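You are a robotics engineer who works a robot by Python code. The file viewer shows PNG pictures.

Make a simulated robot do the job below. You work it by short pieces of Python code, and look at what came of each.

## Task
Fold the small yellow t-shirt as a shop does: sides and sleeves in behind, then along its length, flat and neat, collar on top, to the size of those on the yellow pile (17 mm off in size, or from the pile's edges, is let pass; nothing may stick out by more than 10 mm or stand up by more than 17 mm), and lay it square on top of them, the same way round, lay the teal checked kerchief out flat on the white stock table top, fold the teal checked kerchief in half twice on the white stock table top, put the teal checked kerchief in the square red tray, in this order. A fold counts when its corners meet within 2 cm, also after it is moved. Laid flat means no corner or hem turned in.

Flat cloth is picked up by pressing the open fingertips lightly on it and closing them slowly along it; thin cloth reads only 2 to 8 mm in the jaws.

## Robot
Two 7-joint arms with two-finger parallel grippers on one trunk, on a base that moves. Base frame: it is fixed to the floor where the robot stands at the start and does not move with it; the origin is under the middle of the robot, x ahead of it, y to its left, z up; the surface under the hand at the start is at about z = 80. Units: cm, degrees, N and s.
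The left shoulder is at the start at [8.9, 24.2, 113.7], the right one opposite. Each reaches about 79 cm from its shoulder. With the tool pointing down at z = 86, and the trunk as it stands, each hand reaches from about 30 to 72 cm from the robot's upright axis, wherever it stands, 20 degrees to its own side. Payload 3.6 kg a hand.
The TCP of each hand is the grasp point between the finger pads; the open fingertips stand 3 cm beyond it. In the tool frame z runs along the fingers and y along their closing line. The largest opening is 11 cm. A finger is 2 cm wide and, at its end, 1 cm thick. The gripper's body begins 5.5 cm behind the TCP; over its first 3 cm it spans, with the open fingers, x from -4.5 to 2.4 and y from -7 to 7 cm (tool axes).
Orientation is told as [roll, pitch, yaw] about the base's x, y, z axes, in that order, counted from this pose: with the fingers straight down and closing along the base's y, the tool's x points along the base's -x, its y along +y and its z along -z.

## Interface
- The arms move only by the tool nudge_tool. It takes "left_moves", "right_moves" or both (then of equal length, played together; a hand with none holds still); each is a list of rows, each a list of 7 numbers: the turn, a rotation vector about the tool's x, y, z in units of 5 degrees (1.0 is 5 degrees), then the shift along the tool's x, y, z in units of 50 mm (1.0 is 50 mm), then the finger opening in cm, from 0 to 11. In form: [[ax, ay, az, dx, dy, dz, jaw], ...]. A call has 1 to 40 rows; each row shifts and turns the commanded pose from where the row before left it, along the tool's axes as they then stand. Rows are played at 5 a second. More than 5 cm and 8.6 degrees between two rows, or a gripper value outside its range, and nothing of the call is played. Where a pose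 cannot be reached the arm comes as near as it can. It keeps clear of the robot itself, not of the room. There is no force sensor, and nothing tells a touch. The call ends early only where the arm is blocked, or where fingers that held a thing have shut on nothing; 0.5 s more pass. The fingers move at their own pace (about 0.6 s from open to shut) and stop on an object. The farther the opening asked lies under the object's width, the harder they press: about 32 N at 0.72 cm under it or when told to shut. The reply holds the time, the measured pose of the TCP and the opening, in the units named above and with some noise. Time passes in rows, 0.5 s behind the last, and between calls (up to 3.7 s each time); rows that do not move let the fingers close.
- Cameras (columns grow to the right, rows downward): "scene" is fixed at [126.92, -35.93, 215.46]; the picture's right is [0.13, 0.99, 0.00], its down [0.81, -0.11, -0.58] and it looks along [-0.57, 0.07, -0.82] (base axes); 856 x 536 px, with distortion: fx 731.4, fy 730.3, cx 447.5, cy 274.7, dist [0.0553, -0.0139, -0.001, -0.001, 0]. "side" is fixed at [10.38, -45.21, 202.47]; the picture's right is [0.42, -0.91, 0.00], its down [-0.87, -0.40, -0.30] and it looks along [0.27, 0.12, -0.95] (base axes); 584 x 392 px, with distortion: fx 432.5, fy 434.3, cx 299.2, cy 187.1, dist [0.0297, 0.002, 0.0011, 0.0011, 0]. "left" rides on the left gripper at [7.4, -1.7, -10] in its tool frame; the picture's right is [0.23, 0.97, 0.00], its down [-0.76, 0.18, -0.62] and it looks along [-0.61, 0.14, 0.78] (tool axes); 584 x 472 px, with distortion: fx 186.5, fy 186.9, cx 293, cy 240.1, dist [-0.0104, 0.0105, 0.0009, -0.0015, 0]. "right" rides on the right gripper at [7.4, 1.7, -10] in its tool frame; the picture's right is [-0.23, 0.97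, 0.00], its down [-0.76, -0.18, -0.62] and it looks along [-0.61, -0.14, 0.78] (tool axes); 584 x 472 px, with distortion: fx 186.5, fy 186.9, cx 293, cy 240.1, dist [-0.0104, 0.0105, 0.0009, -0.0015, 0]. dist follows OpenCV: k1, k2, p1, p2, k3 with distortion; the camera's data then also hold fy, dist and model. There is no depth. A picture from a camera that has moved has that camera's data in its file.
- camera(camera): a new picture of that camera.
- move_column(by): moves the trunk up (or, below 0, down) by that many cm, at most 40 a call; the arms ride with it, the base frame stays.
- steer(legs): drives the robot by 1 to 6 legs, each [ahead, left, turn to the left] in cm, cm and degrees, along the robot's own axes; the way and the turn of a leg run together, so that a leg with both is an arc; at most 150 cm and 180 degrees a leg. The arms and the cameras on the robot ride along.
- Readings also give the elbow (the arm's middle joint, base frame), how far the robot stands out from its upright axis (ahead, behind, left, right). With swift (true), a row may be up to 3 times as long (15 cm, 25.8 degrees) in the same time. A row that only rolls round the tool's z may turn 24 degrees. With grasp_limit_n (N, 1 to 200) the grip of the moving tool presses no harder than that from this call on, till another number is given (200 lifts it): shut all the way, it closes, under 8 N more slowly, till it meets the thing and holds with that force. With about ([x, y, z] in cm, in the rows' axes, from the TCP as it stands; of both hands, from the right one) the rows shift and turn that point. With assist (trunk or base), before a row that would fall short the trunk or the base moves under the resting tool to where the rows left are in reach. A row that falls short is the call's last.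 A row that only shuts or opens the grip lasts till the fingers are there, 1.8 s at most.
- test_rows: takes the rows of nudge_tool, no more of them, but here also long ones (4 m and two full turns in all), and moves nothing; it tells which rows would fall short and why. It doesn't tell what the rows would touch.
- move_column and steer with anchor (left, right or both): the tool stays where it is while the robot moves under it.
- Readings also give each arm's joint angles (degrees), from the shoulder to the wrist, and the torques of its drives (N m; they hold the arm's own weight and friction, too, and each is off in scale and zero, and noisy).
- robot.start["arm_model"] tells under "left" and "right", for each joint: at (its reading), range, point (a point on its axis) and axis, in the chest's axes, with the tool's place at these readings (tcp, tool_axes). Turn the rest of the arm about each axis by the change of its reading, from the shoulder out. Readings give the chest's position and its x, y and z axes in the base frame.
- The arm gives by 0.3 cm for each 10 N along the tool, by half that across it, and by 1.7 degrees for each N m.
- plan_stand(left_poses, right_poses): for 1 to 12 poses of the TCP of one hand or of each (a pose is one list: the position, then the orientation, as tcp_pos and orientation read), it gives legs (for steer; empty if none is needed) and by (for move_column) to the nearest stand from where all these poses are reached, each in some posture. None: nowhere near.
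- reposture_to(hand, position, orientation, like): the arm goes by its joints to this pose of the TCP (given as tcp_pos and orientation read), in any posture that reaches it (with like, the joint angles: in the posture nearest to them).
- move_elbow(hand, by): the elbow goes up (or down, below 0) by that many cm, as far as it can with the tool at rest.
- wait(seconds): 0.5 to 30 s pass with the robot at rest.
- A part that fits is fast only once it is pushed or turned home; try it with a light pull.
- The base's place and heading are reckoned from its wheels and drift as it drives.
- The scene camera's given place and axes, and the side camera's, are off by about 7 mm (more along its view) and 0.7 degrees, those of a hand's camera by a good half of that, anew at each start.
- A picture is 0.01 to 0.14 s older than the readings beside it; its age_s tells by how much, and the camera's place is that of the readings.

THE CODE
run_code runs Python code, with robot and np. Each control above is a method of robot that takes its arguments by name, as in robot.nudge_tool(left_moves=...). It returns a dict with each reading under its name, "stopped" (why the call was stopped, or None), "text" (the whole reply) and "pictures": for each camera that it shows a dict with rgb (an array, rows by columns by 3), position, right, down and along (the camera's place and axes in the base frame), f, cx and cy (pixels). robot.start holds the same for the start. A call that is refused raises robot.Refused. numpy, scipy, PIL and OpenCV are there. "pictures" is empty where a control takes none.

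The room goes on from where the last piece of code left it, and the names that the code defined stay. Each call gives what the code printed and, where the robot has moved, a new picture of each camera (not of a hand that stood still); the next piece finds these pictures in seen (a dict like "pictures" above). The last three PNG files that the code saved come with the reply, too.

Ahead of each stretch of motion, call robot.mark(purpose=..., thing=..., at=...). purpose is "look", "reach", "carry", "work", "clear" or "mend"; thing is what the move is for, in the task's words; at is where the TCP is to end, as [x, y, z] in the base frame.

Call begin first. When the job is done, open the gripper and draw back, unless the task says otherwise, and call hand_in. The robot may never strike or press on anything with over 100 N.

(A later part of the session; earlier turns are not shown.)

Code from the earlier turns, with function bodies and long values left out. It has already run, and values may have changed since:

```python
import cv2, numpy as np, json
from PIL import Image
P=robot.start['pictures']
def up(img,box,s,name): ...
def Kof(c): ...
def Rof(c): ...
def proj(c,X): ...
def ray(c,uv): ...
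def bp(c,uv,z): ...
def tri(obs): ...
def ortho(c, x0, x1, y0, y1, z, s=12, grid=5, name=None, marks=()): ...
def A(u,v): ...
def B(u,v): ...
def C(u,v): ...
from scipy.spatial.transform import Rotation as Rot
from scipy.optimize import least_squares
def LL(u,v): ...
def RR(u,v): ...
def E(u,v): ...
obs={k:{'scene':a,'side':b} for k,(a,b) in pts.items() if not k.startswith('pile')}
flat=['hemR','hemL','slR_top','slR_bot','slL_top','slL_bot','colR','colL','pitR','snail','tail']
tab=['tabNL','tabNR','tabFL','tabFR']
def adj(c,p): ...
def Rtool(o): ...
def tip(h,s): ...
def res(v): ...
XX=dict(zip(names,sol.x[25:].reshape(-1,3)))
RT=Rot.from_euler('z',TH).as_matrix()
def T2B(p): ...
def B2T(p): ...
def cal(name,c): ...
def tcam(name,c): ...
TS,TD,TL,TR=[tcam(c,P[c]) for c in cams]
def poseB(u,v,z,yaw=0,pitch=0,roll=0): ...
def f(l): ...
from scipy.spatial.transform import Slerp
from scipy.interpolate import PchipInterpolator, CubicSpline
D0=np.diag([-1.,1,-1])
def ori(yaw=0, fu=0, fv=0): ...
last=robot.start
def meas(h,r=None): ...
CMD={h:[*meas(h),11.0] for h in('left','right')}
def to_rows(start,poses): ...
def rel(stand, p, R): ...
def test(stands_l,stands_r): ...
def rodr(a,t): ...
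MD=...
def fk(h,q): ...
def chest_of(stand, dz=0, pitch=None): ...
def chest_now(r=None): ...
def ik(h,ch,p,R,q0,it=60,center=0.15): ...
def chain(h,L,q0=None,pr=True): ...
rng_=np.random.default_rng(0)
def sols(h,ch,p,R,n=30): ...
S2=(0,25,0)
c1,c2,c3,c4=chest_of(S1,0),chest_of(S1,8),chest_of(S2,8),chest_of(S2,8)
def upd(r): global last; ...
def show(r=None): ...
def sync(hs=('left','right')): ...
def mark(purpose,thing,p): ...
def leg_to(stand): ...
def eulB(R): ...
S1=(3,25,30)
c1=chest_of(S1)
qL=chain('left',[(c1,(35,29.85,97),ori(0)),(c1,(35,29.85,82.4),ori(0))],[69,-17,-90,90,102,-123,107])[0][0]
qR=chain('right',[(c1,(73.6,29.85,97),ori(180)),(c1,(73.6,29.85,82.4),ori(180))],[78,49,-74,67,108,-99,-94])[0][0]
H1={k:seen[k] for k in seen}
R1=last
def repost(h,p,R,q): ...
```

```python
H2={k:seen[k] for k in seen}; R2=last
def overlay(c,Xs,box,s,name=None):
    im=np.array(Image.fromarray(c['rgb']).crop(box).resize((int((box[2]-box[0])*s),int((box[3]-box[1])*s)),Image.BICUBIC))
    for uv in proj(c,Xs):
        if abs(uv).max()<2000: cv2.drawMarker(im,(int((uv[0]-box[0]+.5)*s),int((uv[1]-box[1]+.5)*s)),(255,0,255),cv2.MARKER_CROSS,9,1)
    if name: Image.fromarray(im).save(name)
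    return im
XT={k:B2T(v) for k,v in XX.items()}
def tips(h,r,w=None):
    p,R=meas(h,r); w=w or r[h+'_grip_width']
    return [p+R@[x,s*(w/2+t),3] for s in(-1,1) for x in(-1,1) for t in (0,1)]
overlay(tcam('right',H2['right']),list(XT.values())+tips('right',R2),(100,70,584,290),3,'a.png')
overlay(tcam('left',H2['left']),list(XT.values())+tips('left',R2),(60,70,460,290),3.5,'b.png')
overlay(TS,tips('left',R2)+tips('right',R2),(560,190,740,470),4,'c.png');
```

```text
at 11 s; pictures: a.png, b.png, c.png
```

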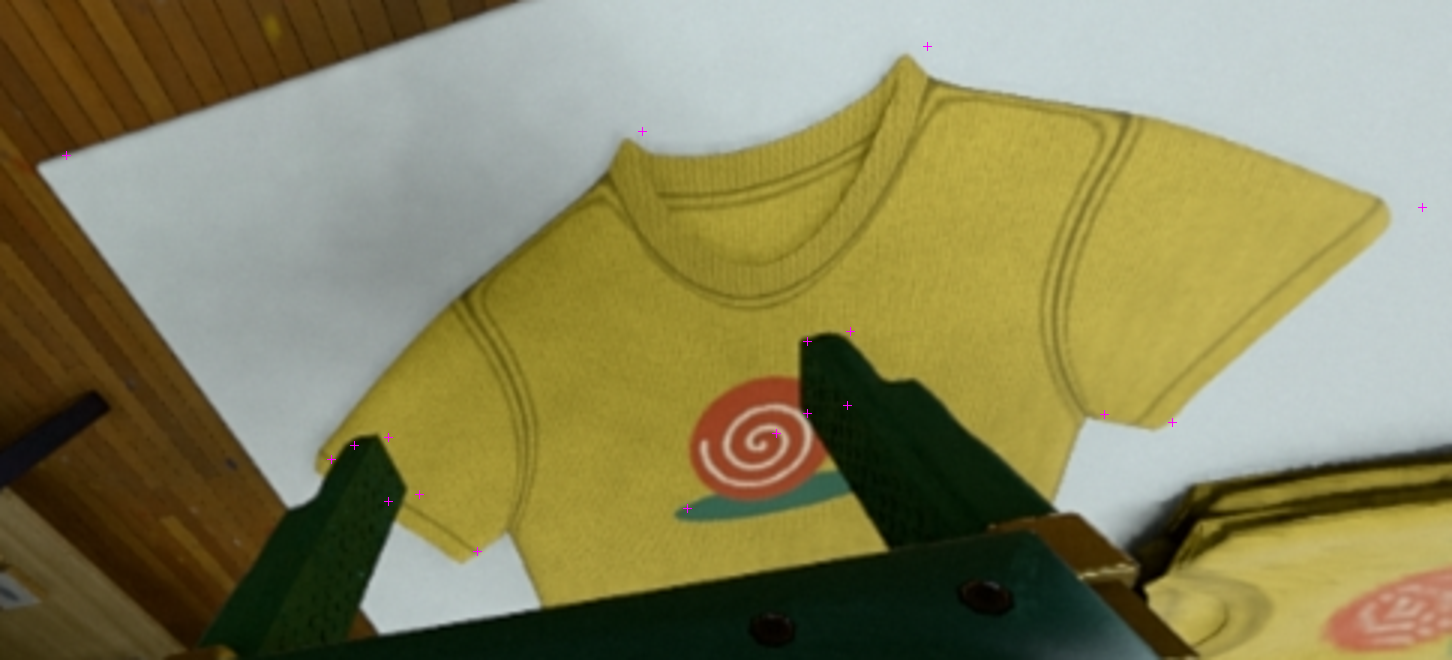

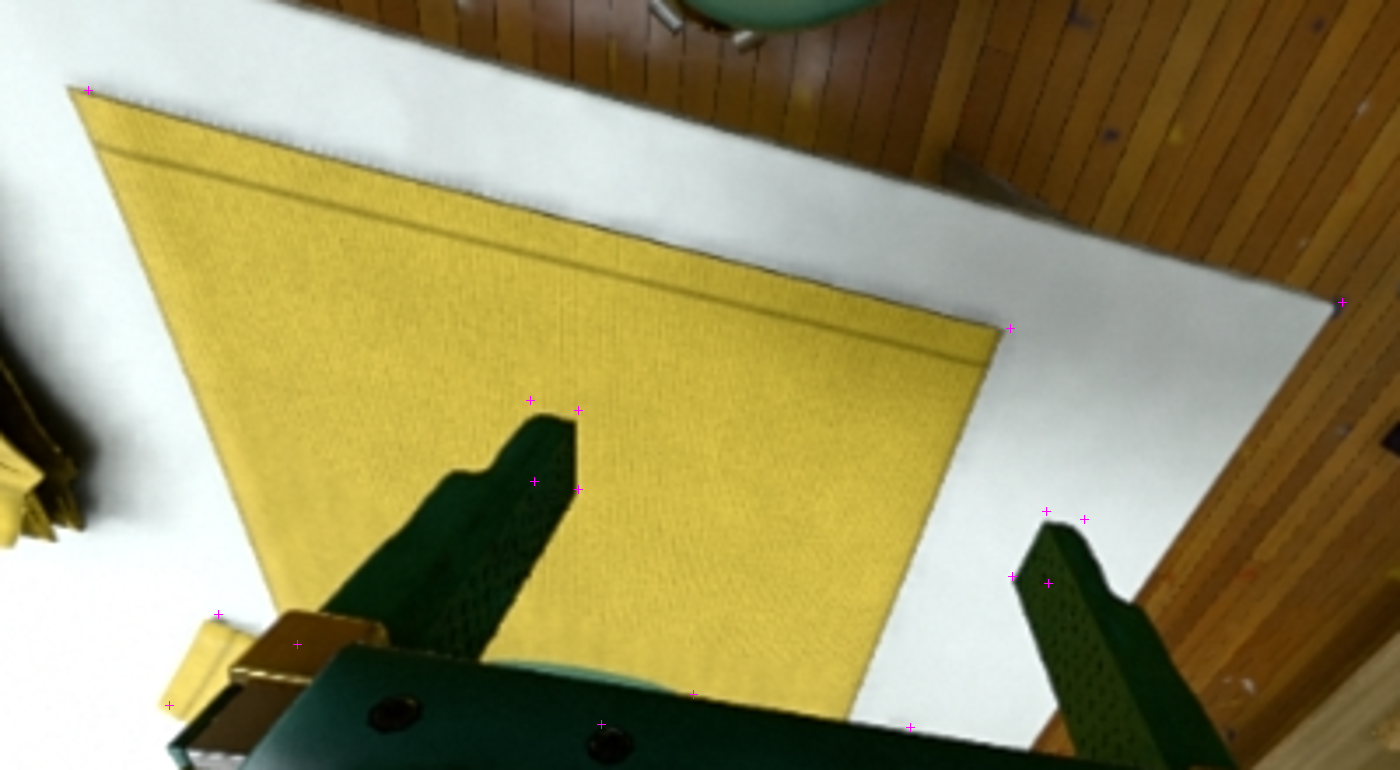

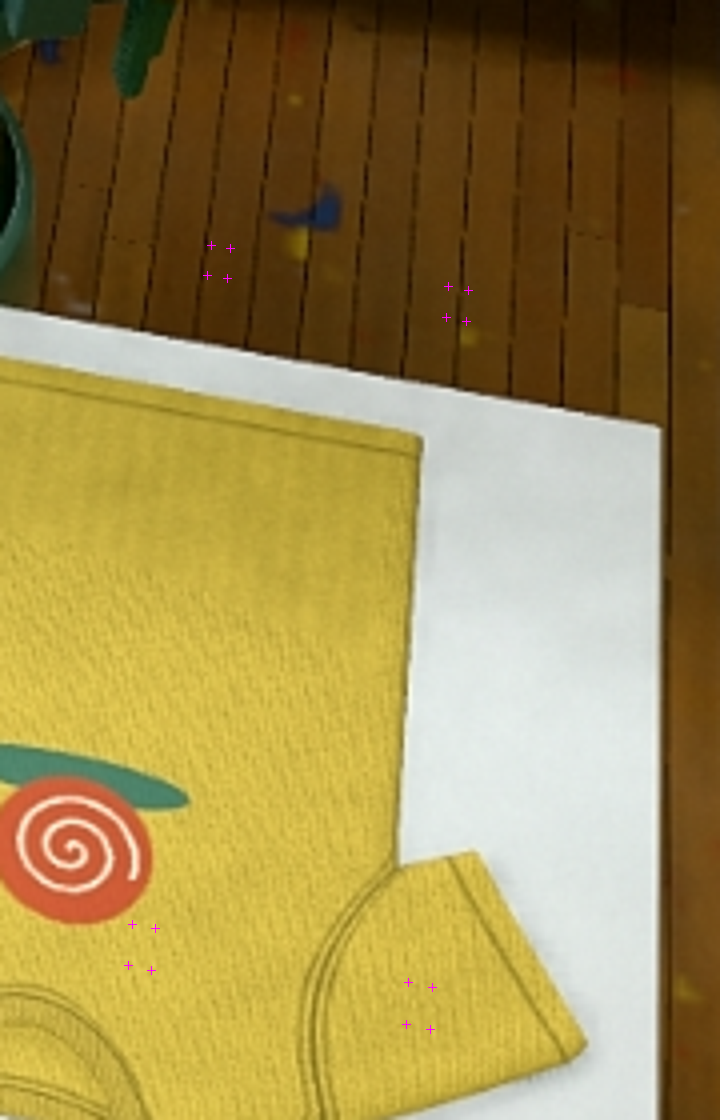

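```python
def px(box,s): return lambda u,v: np.array([box[0]+(u+.5)/s-.5,box[1]+(v+.5)/s-.5])
ra=px((100,70),3); lb=px((60,70),3.5)
overlay(tcam('right',H1['right']),list(XT.values()),(0,0,584,280),2.5,'a.png')
overlay(tcam('left',H1['left']),list(XT.values()),(0,40,400,290),3.5,'b.png')
overlay(tcam('scene',H2['scene']),tips('left',R2)+tips('right',R2),(560,190,740,470),4,'c.png');
```

```text
at 11 s; pictures: a.png, b.png, c.png
```

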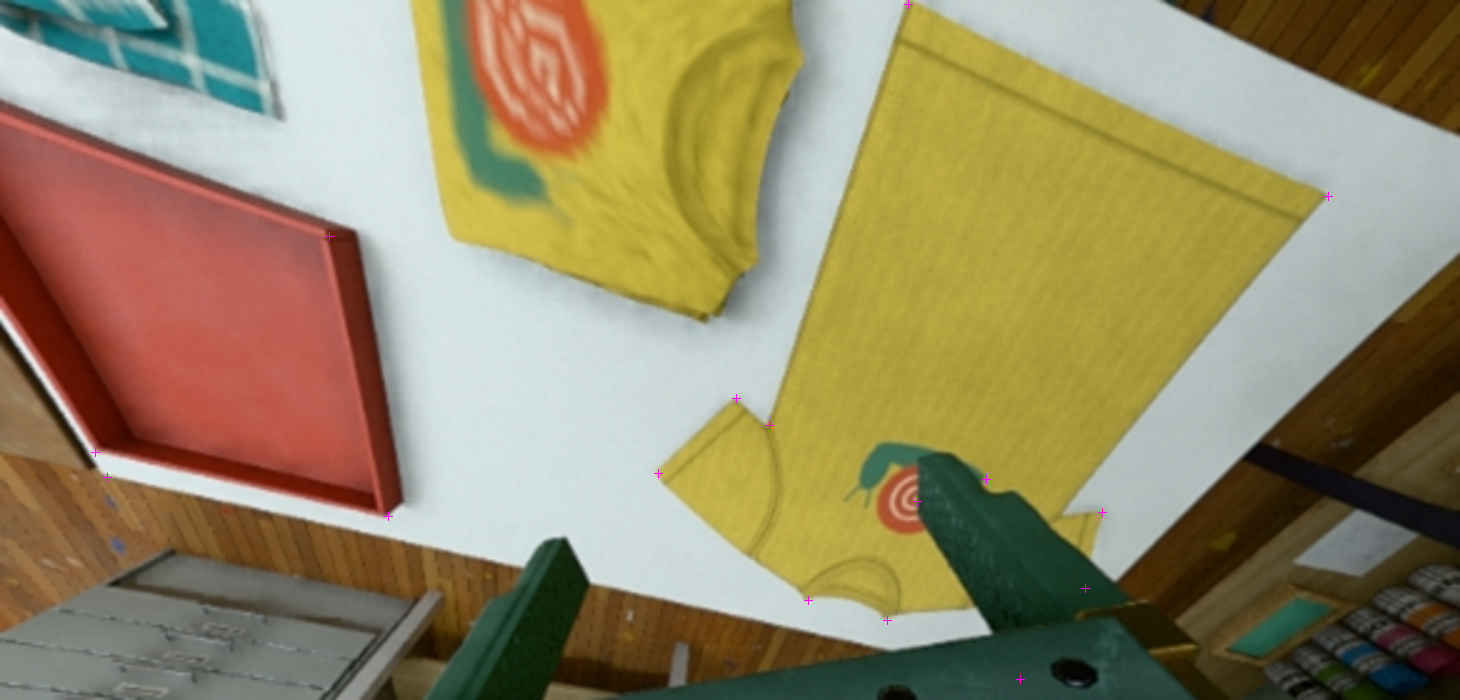

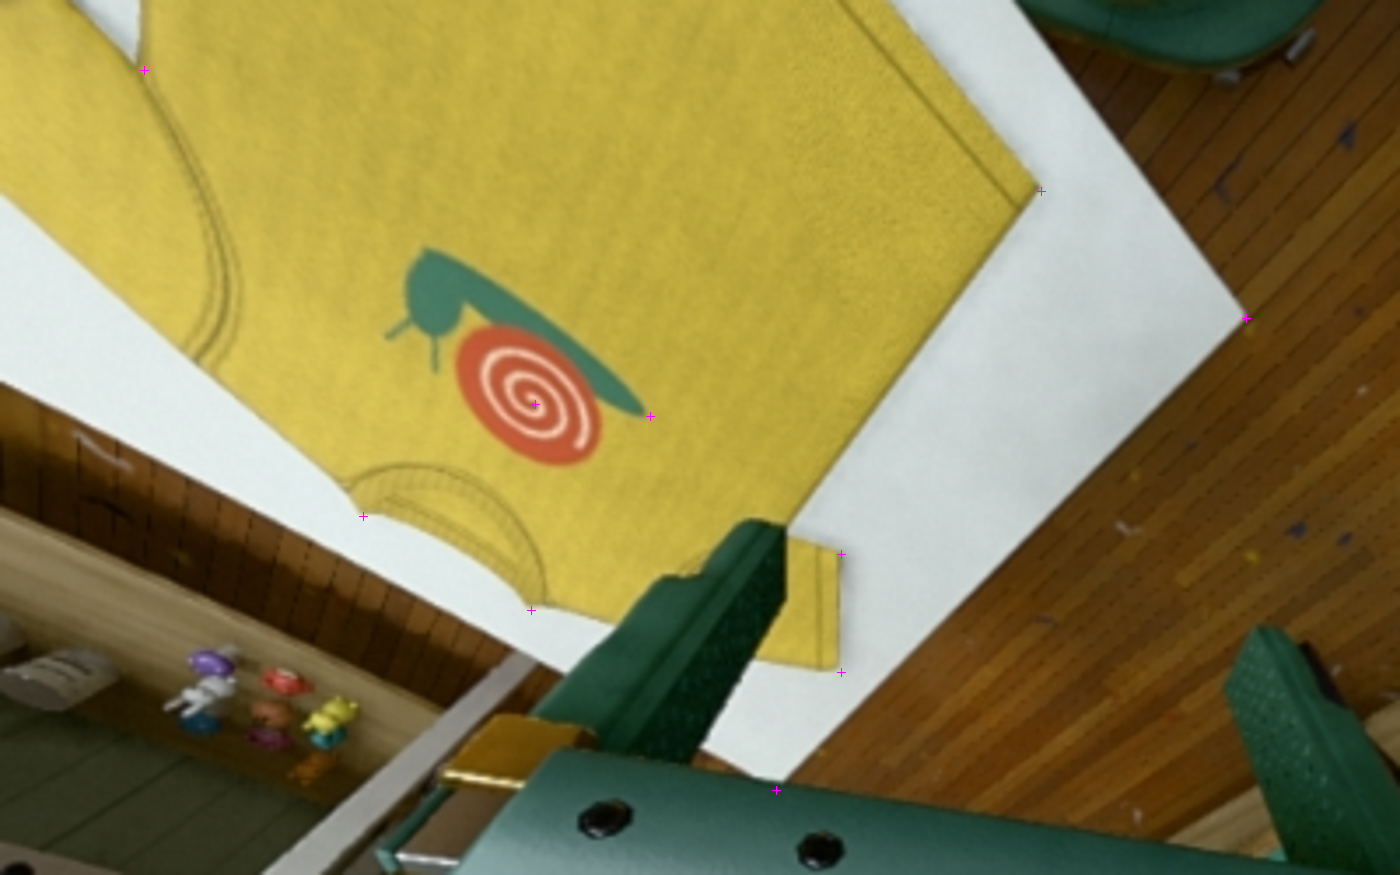

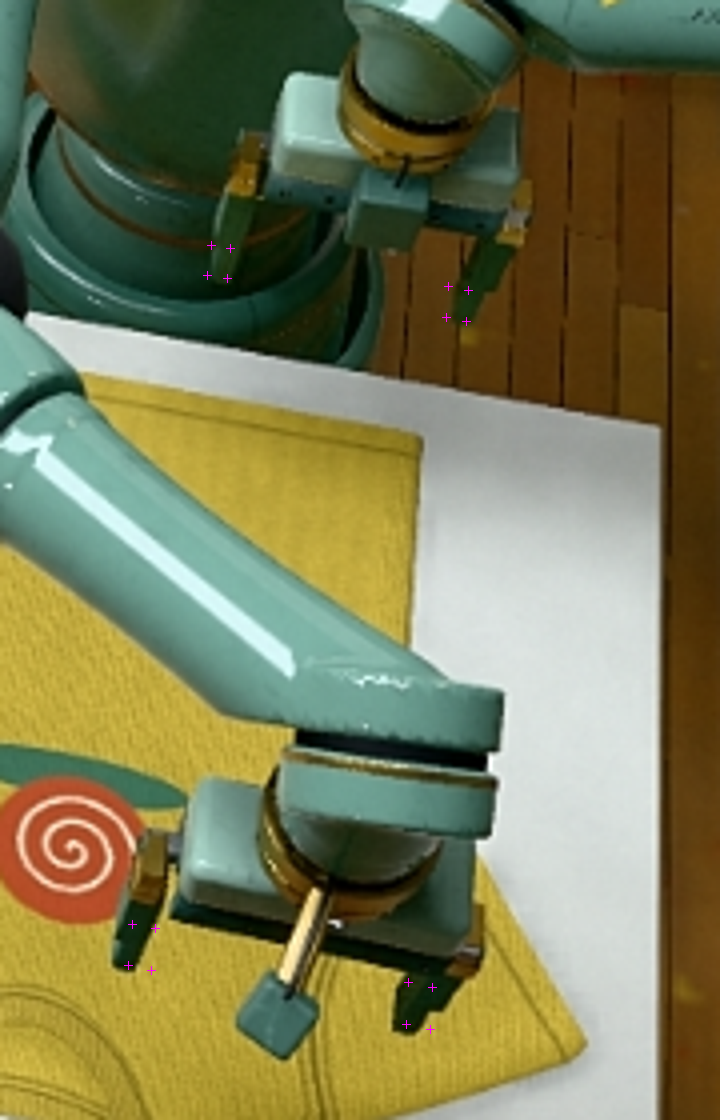

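```python
r1=px((0,0),2.5); l1=px((0,40),3.5); sc=px((560,190),4)
def rawT(c):
    c=dict(c)
    for k in('position','right','down','along'): c[k]=B2T(c[k])
    return c
# shots: name -> (hand, raw camera in table frame, tcp, R, stand index)
shots={'left0':('left',rawT(P['left']),*meas('left',robot.start),0),'right0':('right',rawT(P['right']),*meas('right',robot.start),0),
'left1':('left',rawT(H1['left']),*meas('left',R1),1),'right1':('right',rawT(H1['right']),*meas('right',R1),1),
'left2':('left',rawT(H2['left']),*meas('left',R2),1),'right2':('right',rawT(H2['right']),*meas('right',R2),1)}
OB={k:{(c+'0' if c in('left','right') else c):uv for c,uv in o.items()} for k,o in obs.items()}
for k,uv in dict(hemR=r1(912,3),hemL=r1(1327,196),slR_bot=r1(738,400),slR_top=r1(659,475),pitR=r1(771,426),colR=r1(808,600),colL=r1(887,617),slL_bot=r1(1101,512),trayFR=r1(96,450),trayFL=r1(387,516)).items(): OB[k]['right1']=uv
for k,uv in dict(hemL=l1(1041,187),tabNL=l1(1245,316),pitR=l1(138,66),snail=l1(531,401),tail=l1(647,415),colR=l1(362,515),colL=l1(531,608),slL_bot=l1(840,552),slL_top=l1(838,670)).items(): OB[k]['left1']=uv
for k,uv in dict(tabFL=ra(37,165),colL=ra(626,138),colR=ra(906,53),slR_top=ra(1394,214),slR_bot=ra(1155,431),pitR=ra(1085,416),snail=ra(762,441),tail=ra(675,516),slL_bot=ra(462,563),slL_top=ra(313,465)).items(): OB[k]['right2']=uv
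for k,uv in dict(hemR=lb(66,86),hemL=lb(1004,329),tabNL=lb(1337,305),slR_bot=lb(207,619),slR_top=lb(159,709)).items(): OB[k]['left2']=uv
FT={'right':[(1,-1,ra(378,437)),(-1,-1,ra(406,488)),(1,1,ra(801,343)),(-1,1,ra(801,403))],'left':[(1,-1,lb(576,422)),(-1,-1,lb(577,489)),(1,1,lb(1046,523)),(-1,1,lb(1014,579))]}
FS=[('right0',[-0.9,-5.85,3],E(141,377)),('right0',[-0.9,5.85,3],E(406,355)),('left0',[-0.9,-5.85,3],E(1111,478)),('left0',[-0.9,5.85,3],E(1372,457)),
    ('left2',[-0.9,-5.85,3],sc(221,283)),('left2',[-0.9,5.85,3],sc(459,324)),('right2',[0.9,5.85,3],sc(121,969)),('right2',[0.9,-5.85,3],sc(405,1033))]
def rv(a): return Rot.from_rotvec(np.radians(a)).as_matrix()
def xform(c,M,t):
    c=dict(c);c['position']=M@c['position']+t
    for k in('right','down','along'):c[k]=M@c[k]
    return c
def mount(c,m):
    R=Rof(c).T; return adj(c,np.r_[R@m[:3],R@m[3:]])
names=list(OB);sn=list(shots)
def unpack(v):
    return v[:6],v[6:12],{'left':v[12:18],'right':v[18:24]},v[24:27],v[27],v[28],v[29:29+6*len(sn)].reshape(-1,6),v[29+6*len(sn):].reshape(-1,3)
def build(v):
    s,d,mt,dr,z,hw,pe,X=unpack(v)
    cs={'scene':adj(rawT(P['scene']),s),'side':adj(rawT(P['side']),d)};tf={}
    for i,n in enumerate(sn):
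        h,c,p,R,si=shots[n];M=rv(pe[i,3:]);t=p+pe[i,:3]-M@p
        if si:
            M2=rv([0,0,dr[2]]);o=np.array([2.5,24.7,0]);M,t=M2@M,M2@(t-o)+o+[dr[0],dr[1],0]
        cs[n]=xform(mount(c,mt[h]),M,t);tf[n]=(M@p+t,M@R)
    return cs,tf
def res2(v):
    s,d,mt,dr,z,hw,pe,X=unpack(v);cs,tf=build(v);r=[]
    for i,k in enumerate(names):
        for c,uv in OB[k].items(): r+=list((proj(cs[c],X[i])[0]-uv)/0.5)
        if k in flat: r.append((X[i,2]-z-0.25)/0.1)
        if k in tab: r.append((X[i,2]-z)/0.05)
    for h in FT:
        p,R=tf[h+'2']
        for sx,sy,uv in FT[h]: r+=list((proj(cs[h+'2'],p+R@[sx*hw,sy*5.5,3])[0]-uv)/1.0)
    for n,x,uv in FS: r+=list((proj(cs['scene'],tf[n][0]+tf[n][1]@x)[0]-uv)/1.0)
    r+=list(s/[.6,.6,.6,.5,.5,.5])+list(d/[.6,.6,.6,.5,.5,.5])+list(mt['left']/.3)+list(mt['right']/.3)+list(dr/.5)+[(hw-.95)/.1]+list((pe/[.25,.25,.25,.4,.4,.4]).ravel())
    return np.array(r)
v0=np.r_[np.zeros(27),79.35,.95,np.zeros(6*len(sn)),np.array([XT[k] for k in names]).ravel()]
sol=least_squares(res2,v0,loss='soft_l1',max_nfev=40)
s,d,mt,dr,z,hw,pe,X=unpack(sol.x);cs,tf=build(sol.x)
print(sol.cost,s.round(2),d.round(2),mt,dr.round(2),z,hw);print(dict(zip(sn,pe.round(2).tolist())))
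print('sdz',np.linalg.inv(sol.jac.T@sol.jac)[27,27]**.5)
XT=dict(zip(names,X))
for k in names: print(k,XT[k].round(2),max(np.abs(proj(cs[c],XT[k])[0]-uv).max() for c,uv in OB[k].items()).round(1))
for n in('left2','right2'): print(n,(tf[n][0]+3*tf[n][1][:,2]).round(2))
```

```text
59.76268410708998 [-1.72 -0.03 -1.21  0.46 -0.01  0.4 ] [ 0.63  0.66 -0.12  0.17 -0.17  0.9 ] {'left': array([ 0.19559336, -0.09912013, -0.65806573, -0.17501856, -0.14155961,
       -0.43668299]), 'right': array([-0.13052804,  0.12780867,  0.20959281, -0.09833357, -0.4207825 ,
        0.34778093])} [-0.03 -0.14 -0.25] 79.70762237150288 0.8620693969485196
{'left0': [0.02, 0.02, 0.07, -0.25, -0.23, -0.22], 'right0': [0.01, -0.06, 0.15, -0.35, -0.07, -0.45], 'left1': [-0.05, 0.02, 0.05, 0.07, -0.27, 0.15], 'right1': [-0.01, -0.16, 0.1, -0.06, -0.34, -0.1], 'left2': [0.1, 0.27, -0.05, 0.02, -0.09, 0.18], 'right2': [-0.04, -0.12, -0.24, -0.41, -0.09, -0.03]}
sdz 0.2045487590903485
hemR [33.46  4.2  80.  ] 0.8
hemL [33.36 37.21 79.93] 0.4
slR_top [67.08 -5.01 79.92] 0.8
slR_bot [57.93  0.54 80.1 ] 0.7
slL_top [66.85 46.68 79.96] 1.5
slL_bot [57.92 40.99 80.09] 0.7
colR [78.07 15.56 79.91] 0.3
colL [78.01 26.3  79.89] 0.5
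tabNL [29.48 49.87 79.7 ] 0.3
tabNR [ 29.72 -58.42  79.71] 0.1
pitR [59.43  4.24 79.92] 1.4
snail [62.35 21.56 80.  ] 0.6
trayFL [ 77.65 -30.11  82.99] 2.1
trayFR [ 77.71 -53.3   83.11] 0.5
trayNR [ 54.65 -53.37  83.1 ] 0.4
kerch [ 49.73 -53.75  80.01] 0.2
tabFL [82.8  49.87 79.71] 0.3
tabFR [ 83.32 -58.15  79.7 ] 0.6
k2 [ 41.96 -33.41  80.06] 0.4
k3 [ 31.47 -38.29  80.23] 0.2
trayNL [ 54.76 -30.03  83.35] 2.1
tail [58.21 27.04 79.98] 0.6
left2 [35.07 29.78 93.92]
right2 [73.49 29.22 93.81]
at 11 s; pictures: none, as the robot has not moved
```

```python
CAL=dict(scene=s.copy(),side=d.copy(),left=mt['left'].copy(),right=mt['right'].copy());ZT=79.7
def tcam(name,c):
    return adj(rawT(c),CAL[name]) if name in('scene','side') else mount(rawT(c),CAL[name])
def tipcmd(h): return CMD[h][0]+3*CMD[h][1][:,2]
def plan(wps,speed=18,wmax=7.5,ease=True,nmin=2,start=None):
    # wps: {hand:[(tip,R,jaw),...]} ; None keeps the value before
    W={}
    for h,L in wps.items():
        cur=start[h] if start else (tipcmd(h),CMD[h][1],CMD[h][2]);A_=[cur]
        for w in L:
            w=list(w)+[None]*(3-len(w));cur=tuple(cur[i] if w[i] is None else (np.array(w[i],float) if i<2 else w[i]) for i in range(3));A_.append(cur)
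        W[h]=A_
    n=len(next(iter(W.values())));seg=np.zeros(n-1)
    for A_ in W.values():
        for i in range(n-1):
            seg[i]=max(seg[i],np.linalg.norm(A_[i+1][0]-A_[i][0])/(speed/5),np.degrees(Rot.from_matrix(A_[i][1].T@A_[i+1][1]).magnitude())/wmax,1e-3)
    sk=np.r_[0,np.cumsum(seg)];N=max(nmin,int(np.ceil(sk[-1]))+(2 if ease else 0))
    while True:
        w=np.ones(N)
        if ease and N>=5: w[[0,-1]]=.35;w[[1,-2]]=.72
        elif ease and N>=3: w[[0,-1]]=.6
        ss=np.minimum(np.cumsum(w)/w.sum()*sk[-1],sk[-1]);out={};ok=True
        for h,A_ in W.items():
            pp=PchipInterpolator(sk,np.array([a[0] for a in A_]))(ss);RR_=Slerp(sk,Rot.from_matrix([a[1] for a in A_]))(ss).as_matrix();jj=np.interp(ss,sk,[a[2] for a in A_])
            out[h]=[(p-3*R[:,2],R,float(j)) for p,R,j in zip(pp,RR_,jj)]
            rows=np.array(to_rows((A_[0][0]-3*A_[0][1][:,2],A_[0][1]),out[h]))
            if np.linalg.norm(rows[:,:3],axis=1).max()>1.7 or np.linalg.norm(rows[:,3:6],axis=1).max()>.98: ok=False
        if ok: return out
        N+=1
def play(pl,dry=False,**kw):
    N=len(next(iter(pl.values())))
    if dry:
        k=int(np.ceil(N/40));idx=sorted(set(list(range(k-1,N,k))+[N-1]))[-40:]
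        print(N,'rows:',robot.test_rows(**{h+'_moves':to_rows(CMD[h],[L[i] for i in idx]) for h,L in pl.items()})['text']);return
    for i in range(0,N,40):
        r=upd(robot.nudge_tool(**{h+'_moves':to_rows(CMD[h],L[i:i+40]) for h,L in pl.items()},**kw))
        for h,L in pl.items(): CMD[h]=list(L[i:i+40][-1])
        if r['stopped'] or 'short' in r['text']:
            print(r['text']);return r
    return r
def go(wps,dry=False,kw={},**k): return play(plan(wps,**k),dry,**kw)
mark('reach','small yellow t-shirt',(35,29.6,82.7))
go({'left':[((34.9,29.6,80.5),ori(0),4.5)],'right':[((74.0,30.4,80.7),ori(180),4.5)]},speed=14)
show()
```

```text
left tcp [34.96 29.6  83.48] tip [34.95 29.59 80.48] d [ 0.06  0.   -0.02] dR [-0.2  0.1  0. ] w 4.49 q [89.2, -10.4, -101.7, 98.9, 107.4, -99.1, 111.7] tq [10.17, -0.52, 8.47, 0.95, -0.05, -0.05, -0.16]
right tcp [74.03 30.38 83.72] tip [74.03 30.39 80.72] d [ 0.03 -0.02  0.02] dR [ 0.1 -0.  -0.1] w 4.49 q [82.0, 28.0, -68.9, 47.5, 103.0, -105.3, -99.9] tq [17.45, 1.31, 4.54, 1.65, 0.01, -0.13, 0.09]
stand [ 2.5 24.7] 30.0 chest [  8.6  28.1 114. ] t 13.3
at 13 s; pictures: scene, right, left, side
```

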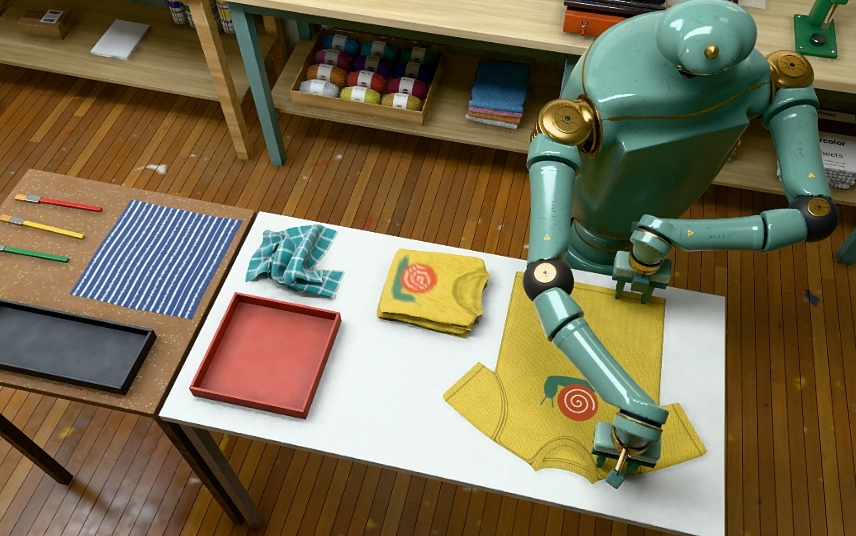

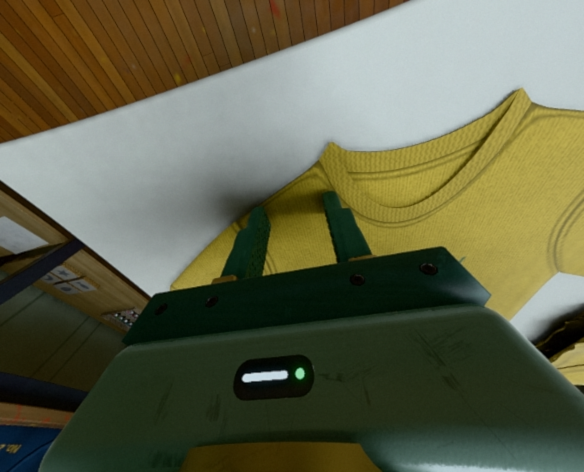

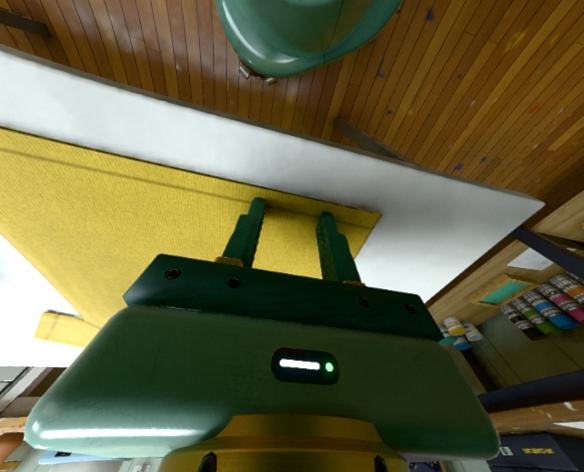

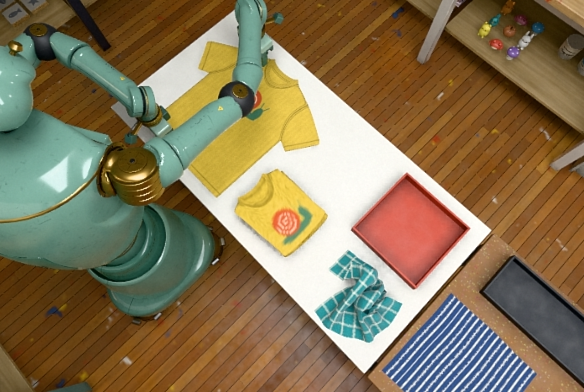

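```python
H3=dict(seen);R3=last
a=ortho(tcam('right',seen['right']),66,85,12,40,79.95,26,grid=2,marks=tips('right',last))
b=ortho(tcam('left',seen['left']),26,45,22,50,79.95,26,grid=2,marks=tips('left',last))
Image.fromarray(np.hstack([a,b])).save('a.png')
overlay(tcam('right',seen['right']),list(XT.values()),(200,70,560,290),4,'b.png');
overlay(tcam('left',seen['left']),list(XT.values()),(200,150,560,290),4,'c.png');
```

```text
at 13 s; pictures: a.png, b.png, c.png
```

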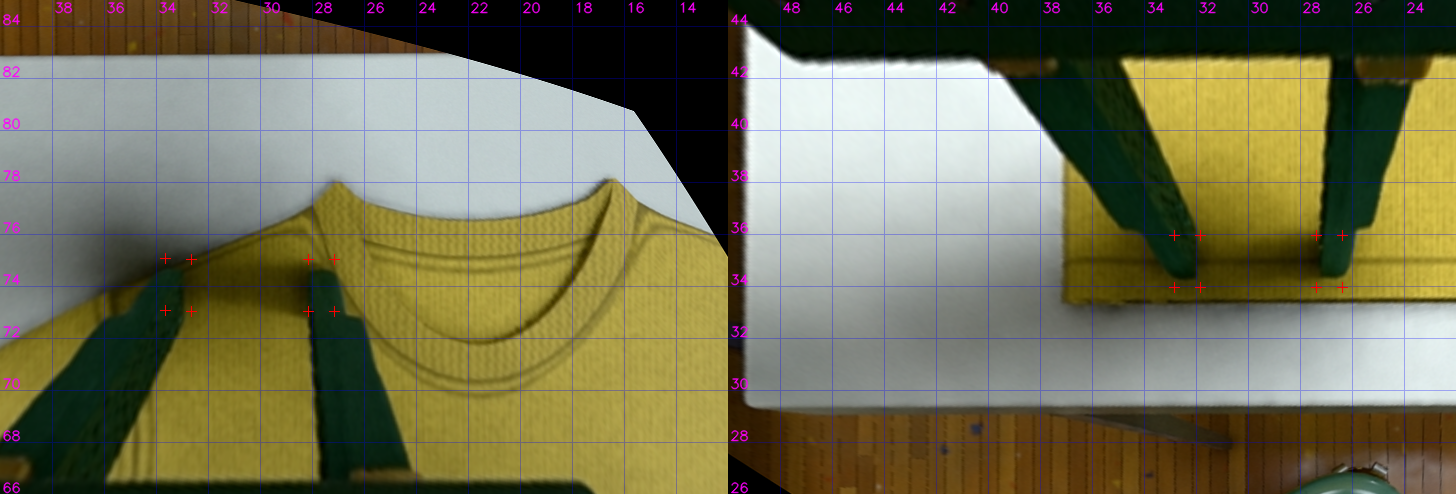

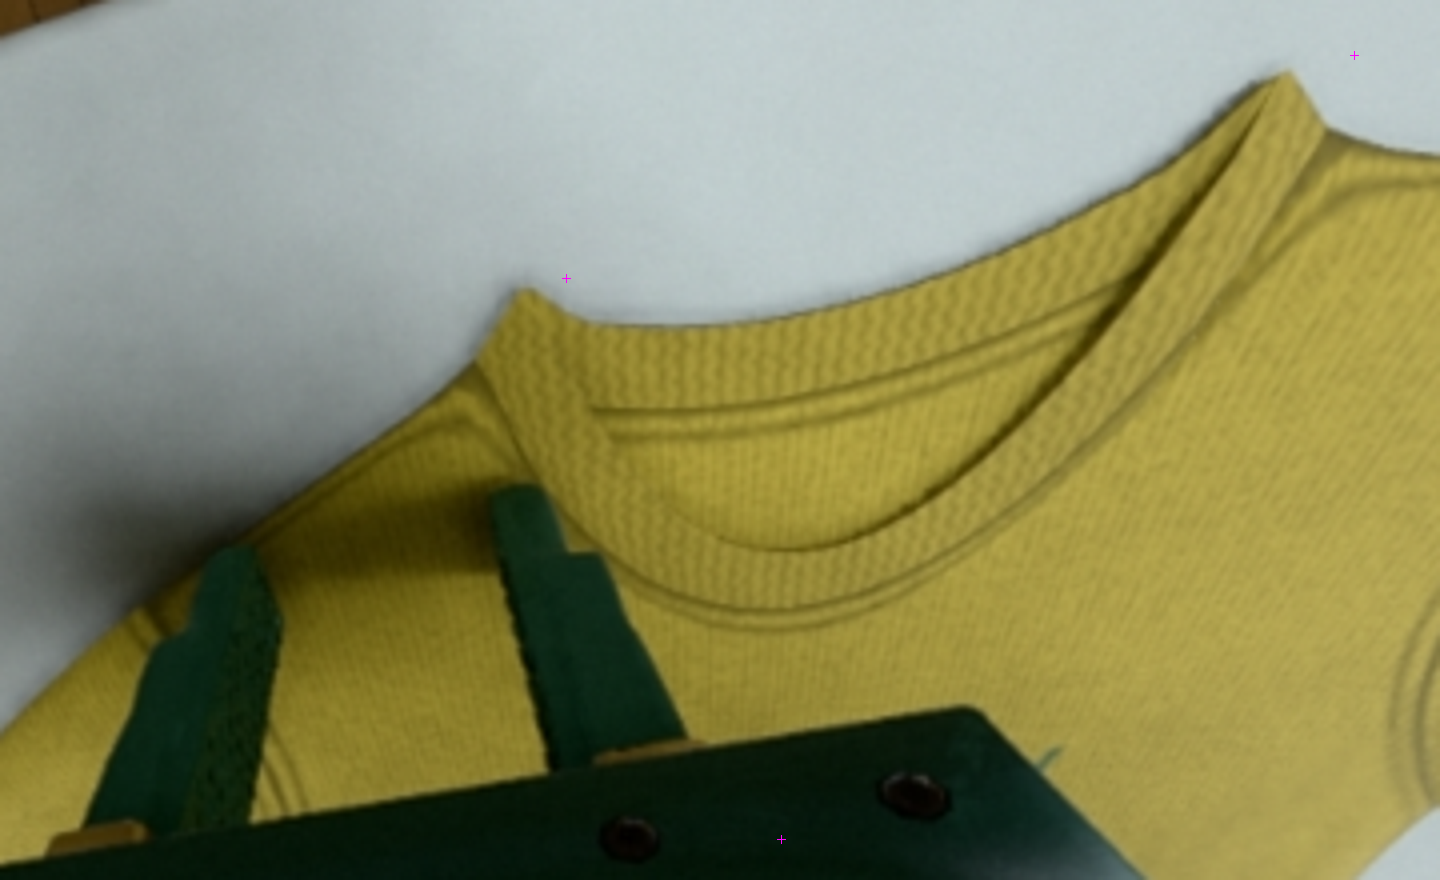

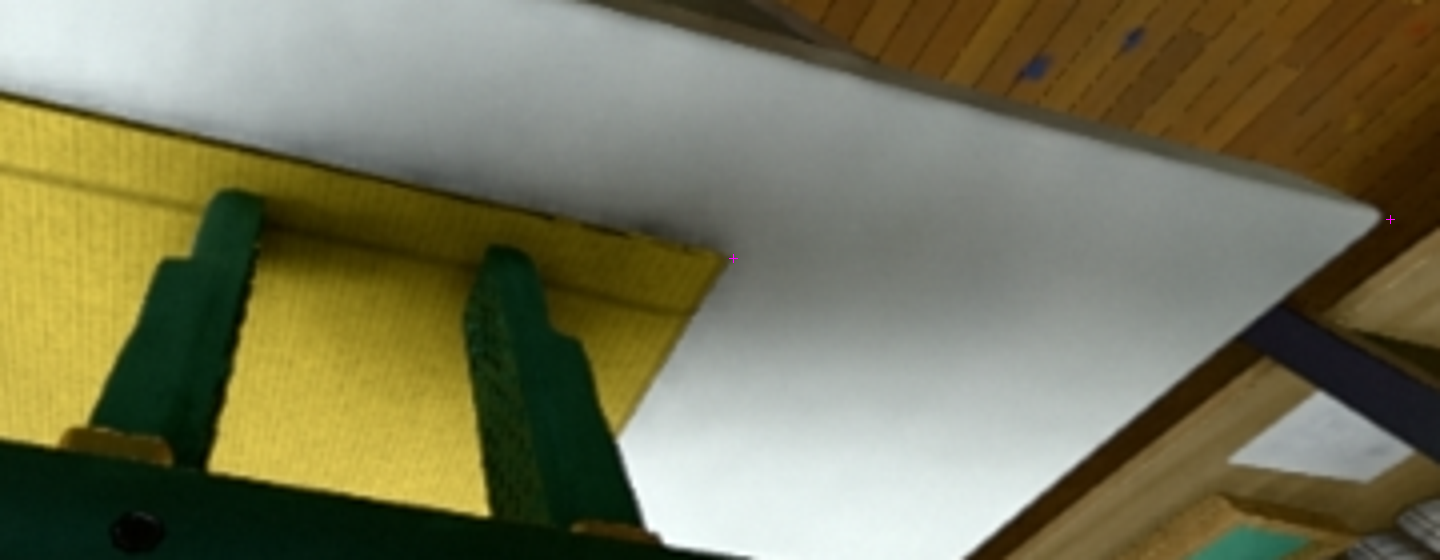

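```python
go({'left':[((34.9,29.55,79.75),)],'right':[((73.75,30.7,79.95),)]},speed=3)
show()
```

```text
left tcp [34.93 29.58 83.16] tip [34.94 29.57 80.16] d [0.03 0.03 0.41] dR [-0.2 -0.1  0.1] w 4.49 q [87.8, -10.3, -101.5, 98.4, 106.4, -99.7, 111.6] tq [7.85, -0.91, 4.98, 0.97, 0.3, 0.33, -0.06]
right tcp [73.73 30.67 83.26] tip [73.74 30.67 80.26] d [-0.02 -0.03  0.31] dR [ 0.1 -0.1 -0.1] w 4.49 q [81.3, 27.4, -69.0, 47.0, 102.2, -104.3, -100.2] tq [14.72, -0.02, 3.67, 1.77, 0.35, 0.08, 0.09]
stand [ 2.5 24.7] 30.0 chest [  8.4  28.  114.2] t 14.4
at 14 s; pictures: scene, right, left, side
```

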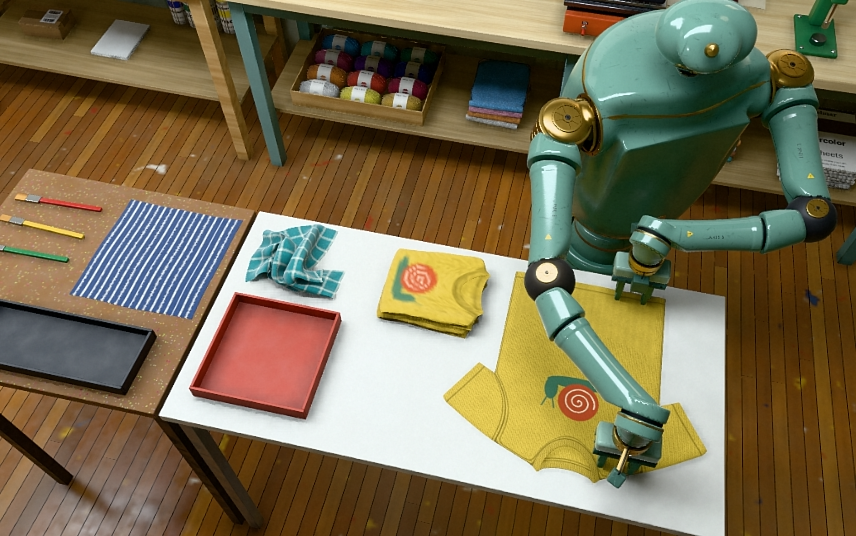

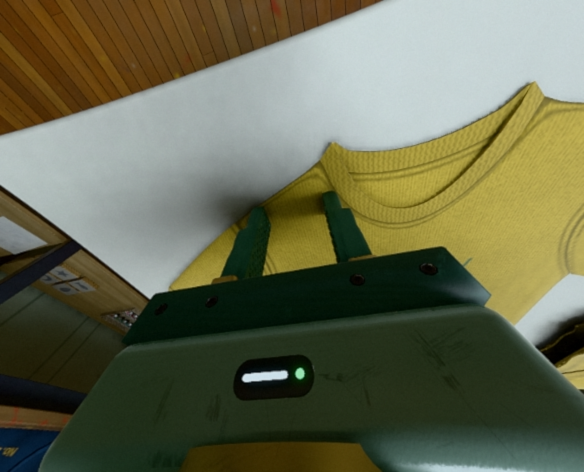

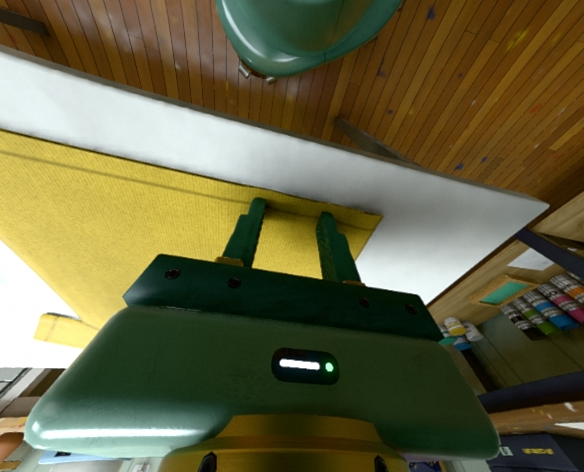

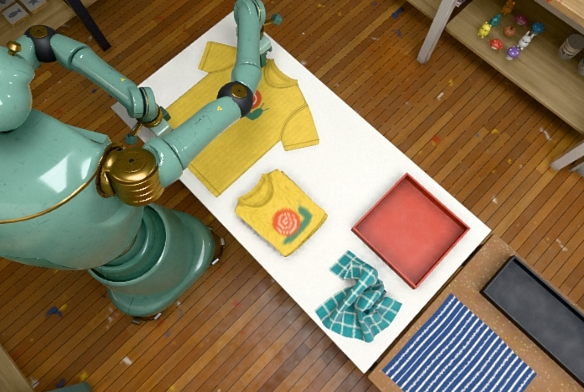

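```python
def close(hs,dz=None,n=9,to=0.0,kw={}):
    pl={}
    for h in hs:
        p,R,j=CMD[h];d=(dz or {}).get(h,0)
        js=np.linspace(j,to,n+1)[1:]
        pl[h]=[(p+[0,0,d*min(1,(i+1)/2)],R,float(x)) for i,x in enumerate(js)]
    return play(pl,**kw)
close(['left','right'],{'left':0.15,'right':0.05})
show()
up(seen['right']['rgb'],(180,100,460,290),4,'a.png');up(seen['left']['rgb'],(160,140,440,290),4,'b.png')
```

```text
left tcp [34.97 29.5  83.18] tip [34.97 29.49 80.18] d [ 0.07 -0.05  0.28] dR [-0.2 -0.1 -0.1] w 0.53 q [88.0, -10.5, -101.6, 98.3, 106.5, -99.6, 111.5] tq [8.85, -1.15, 6.12, 0.47, -0.24, 0.13, -0.09]
right tcp [73.71 30.75 83.25] tip [73.72 30.75 80.25] d [-0.04  0.05  0.25] dR [-0.  -0.2 -0. ] w 0.33 q [81.4, 27.3, -68.9, 46.9, 102.1, -104.4, -100.1] tq [15.61, 0.99, 3.68, 1.03, -0.09, -0.06, 0.04]
stand [ 2.5 24.7] 30.0 chest [  8.4  28.  114.2] t 22.6
at 23 s; pictures: scene, right, left, side, a.png, b.png
```

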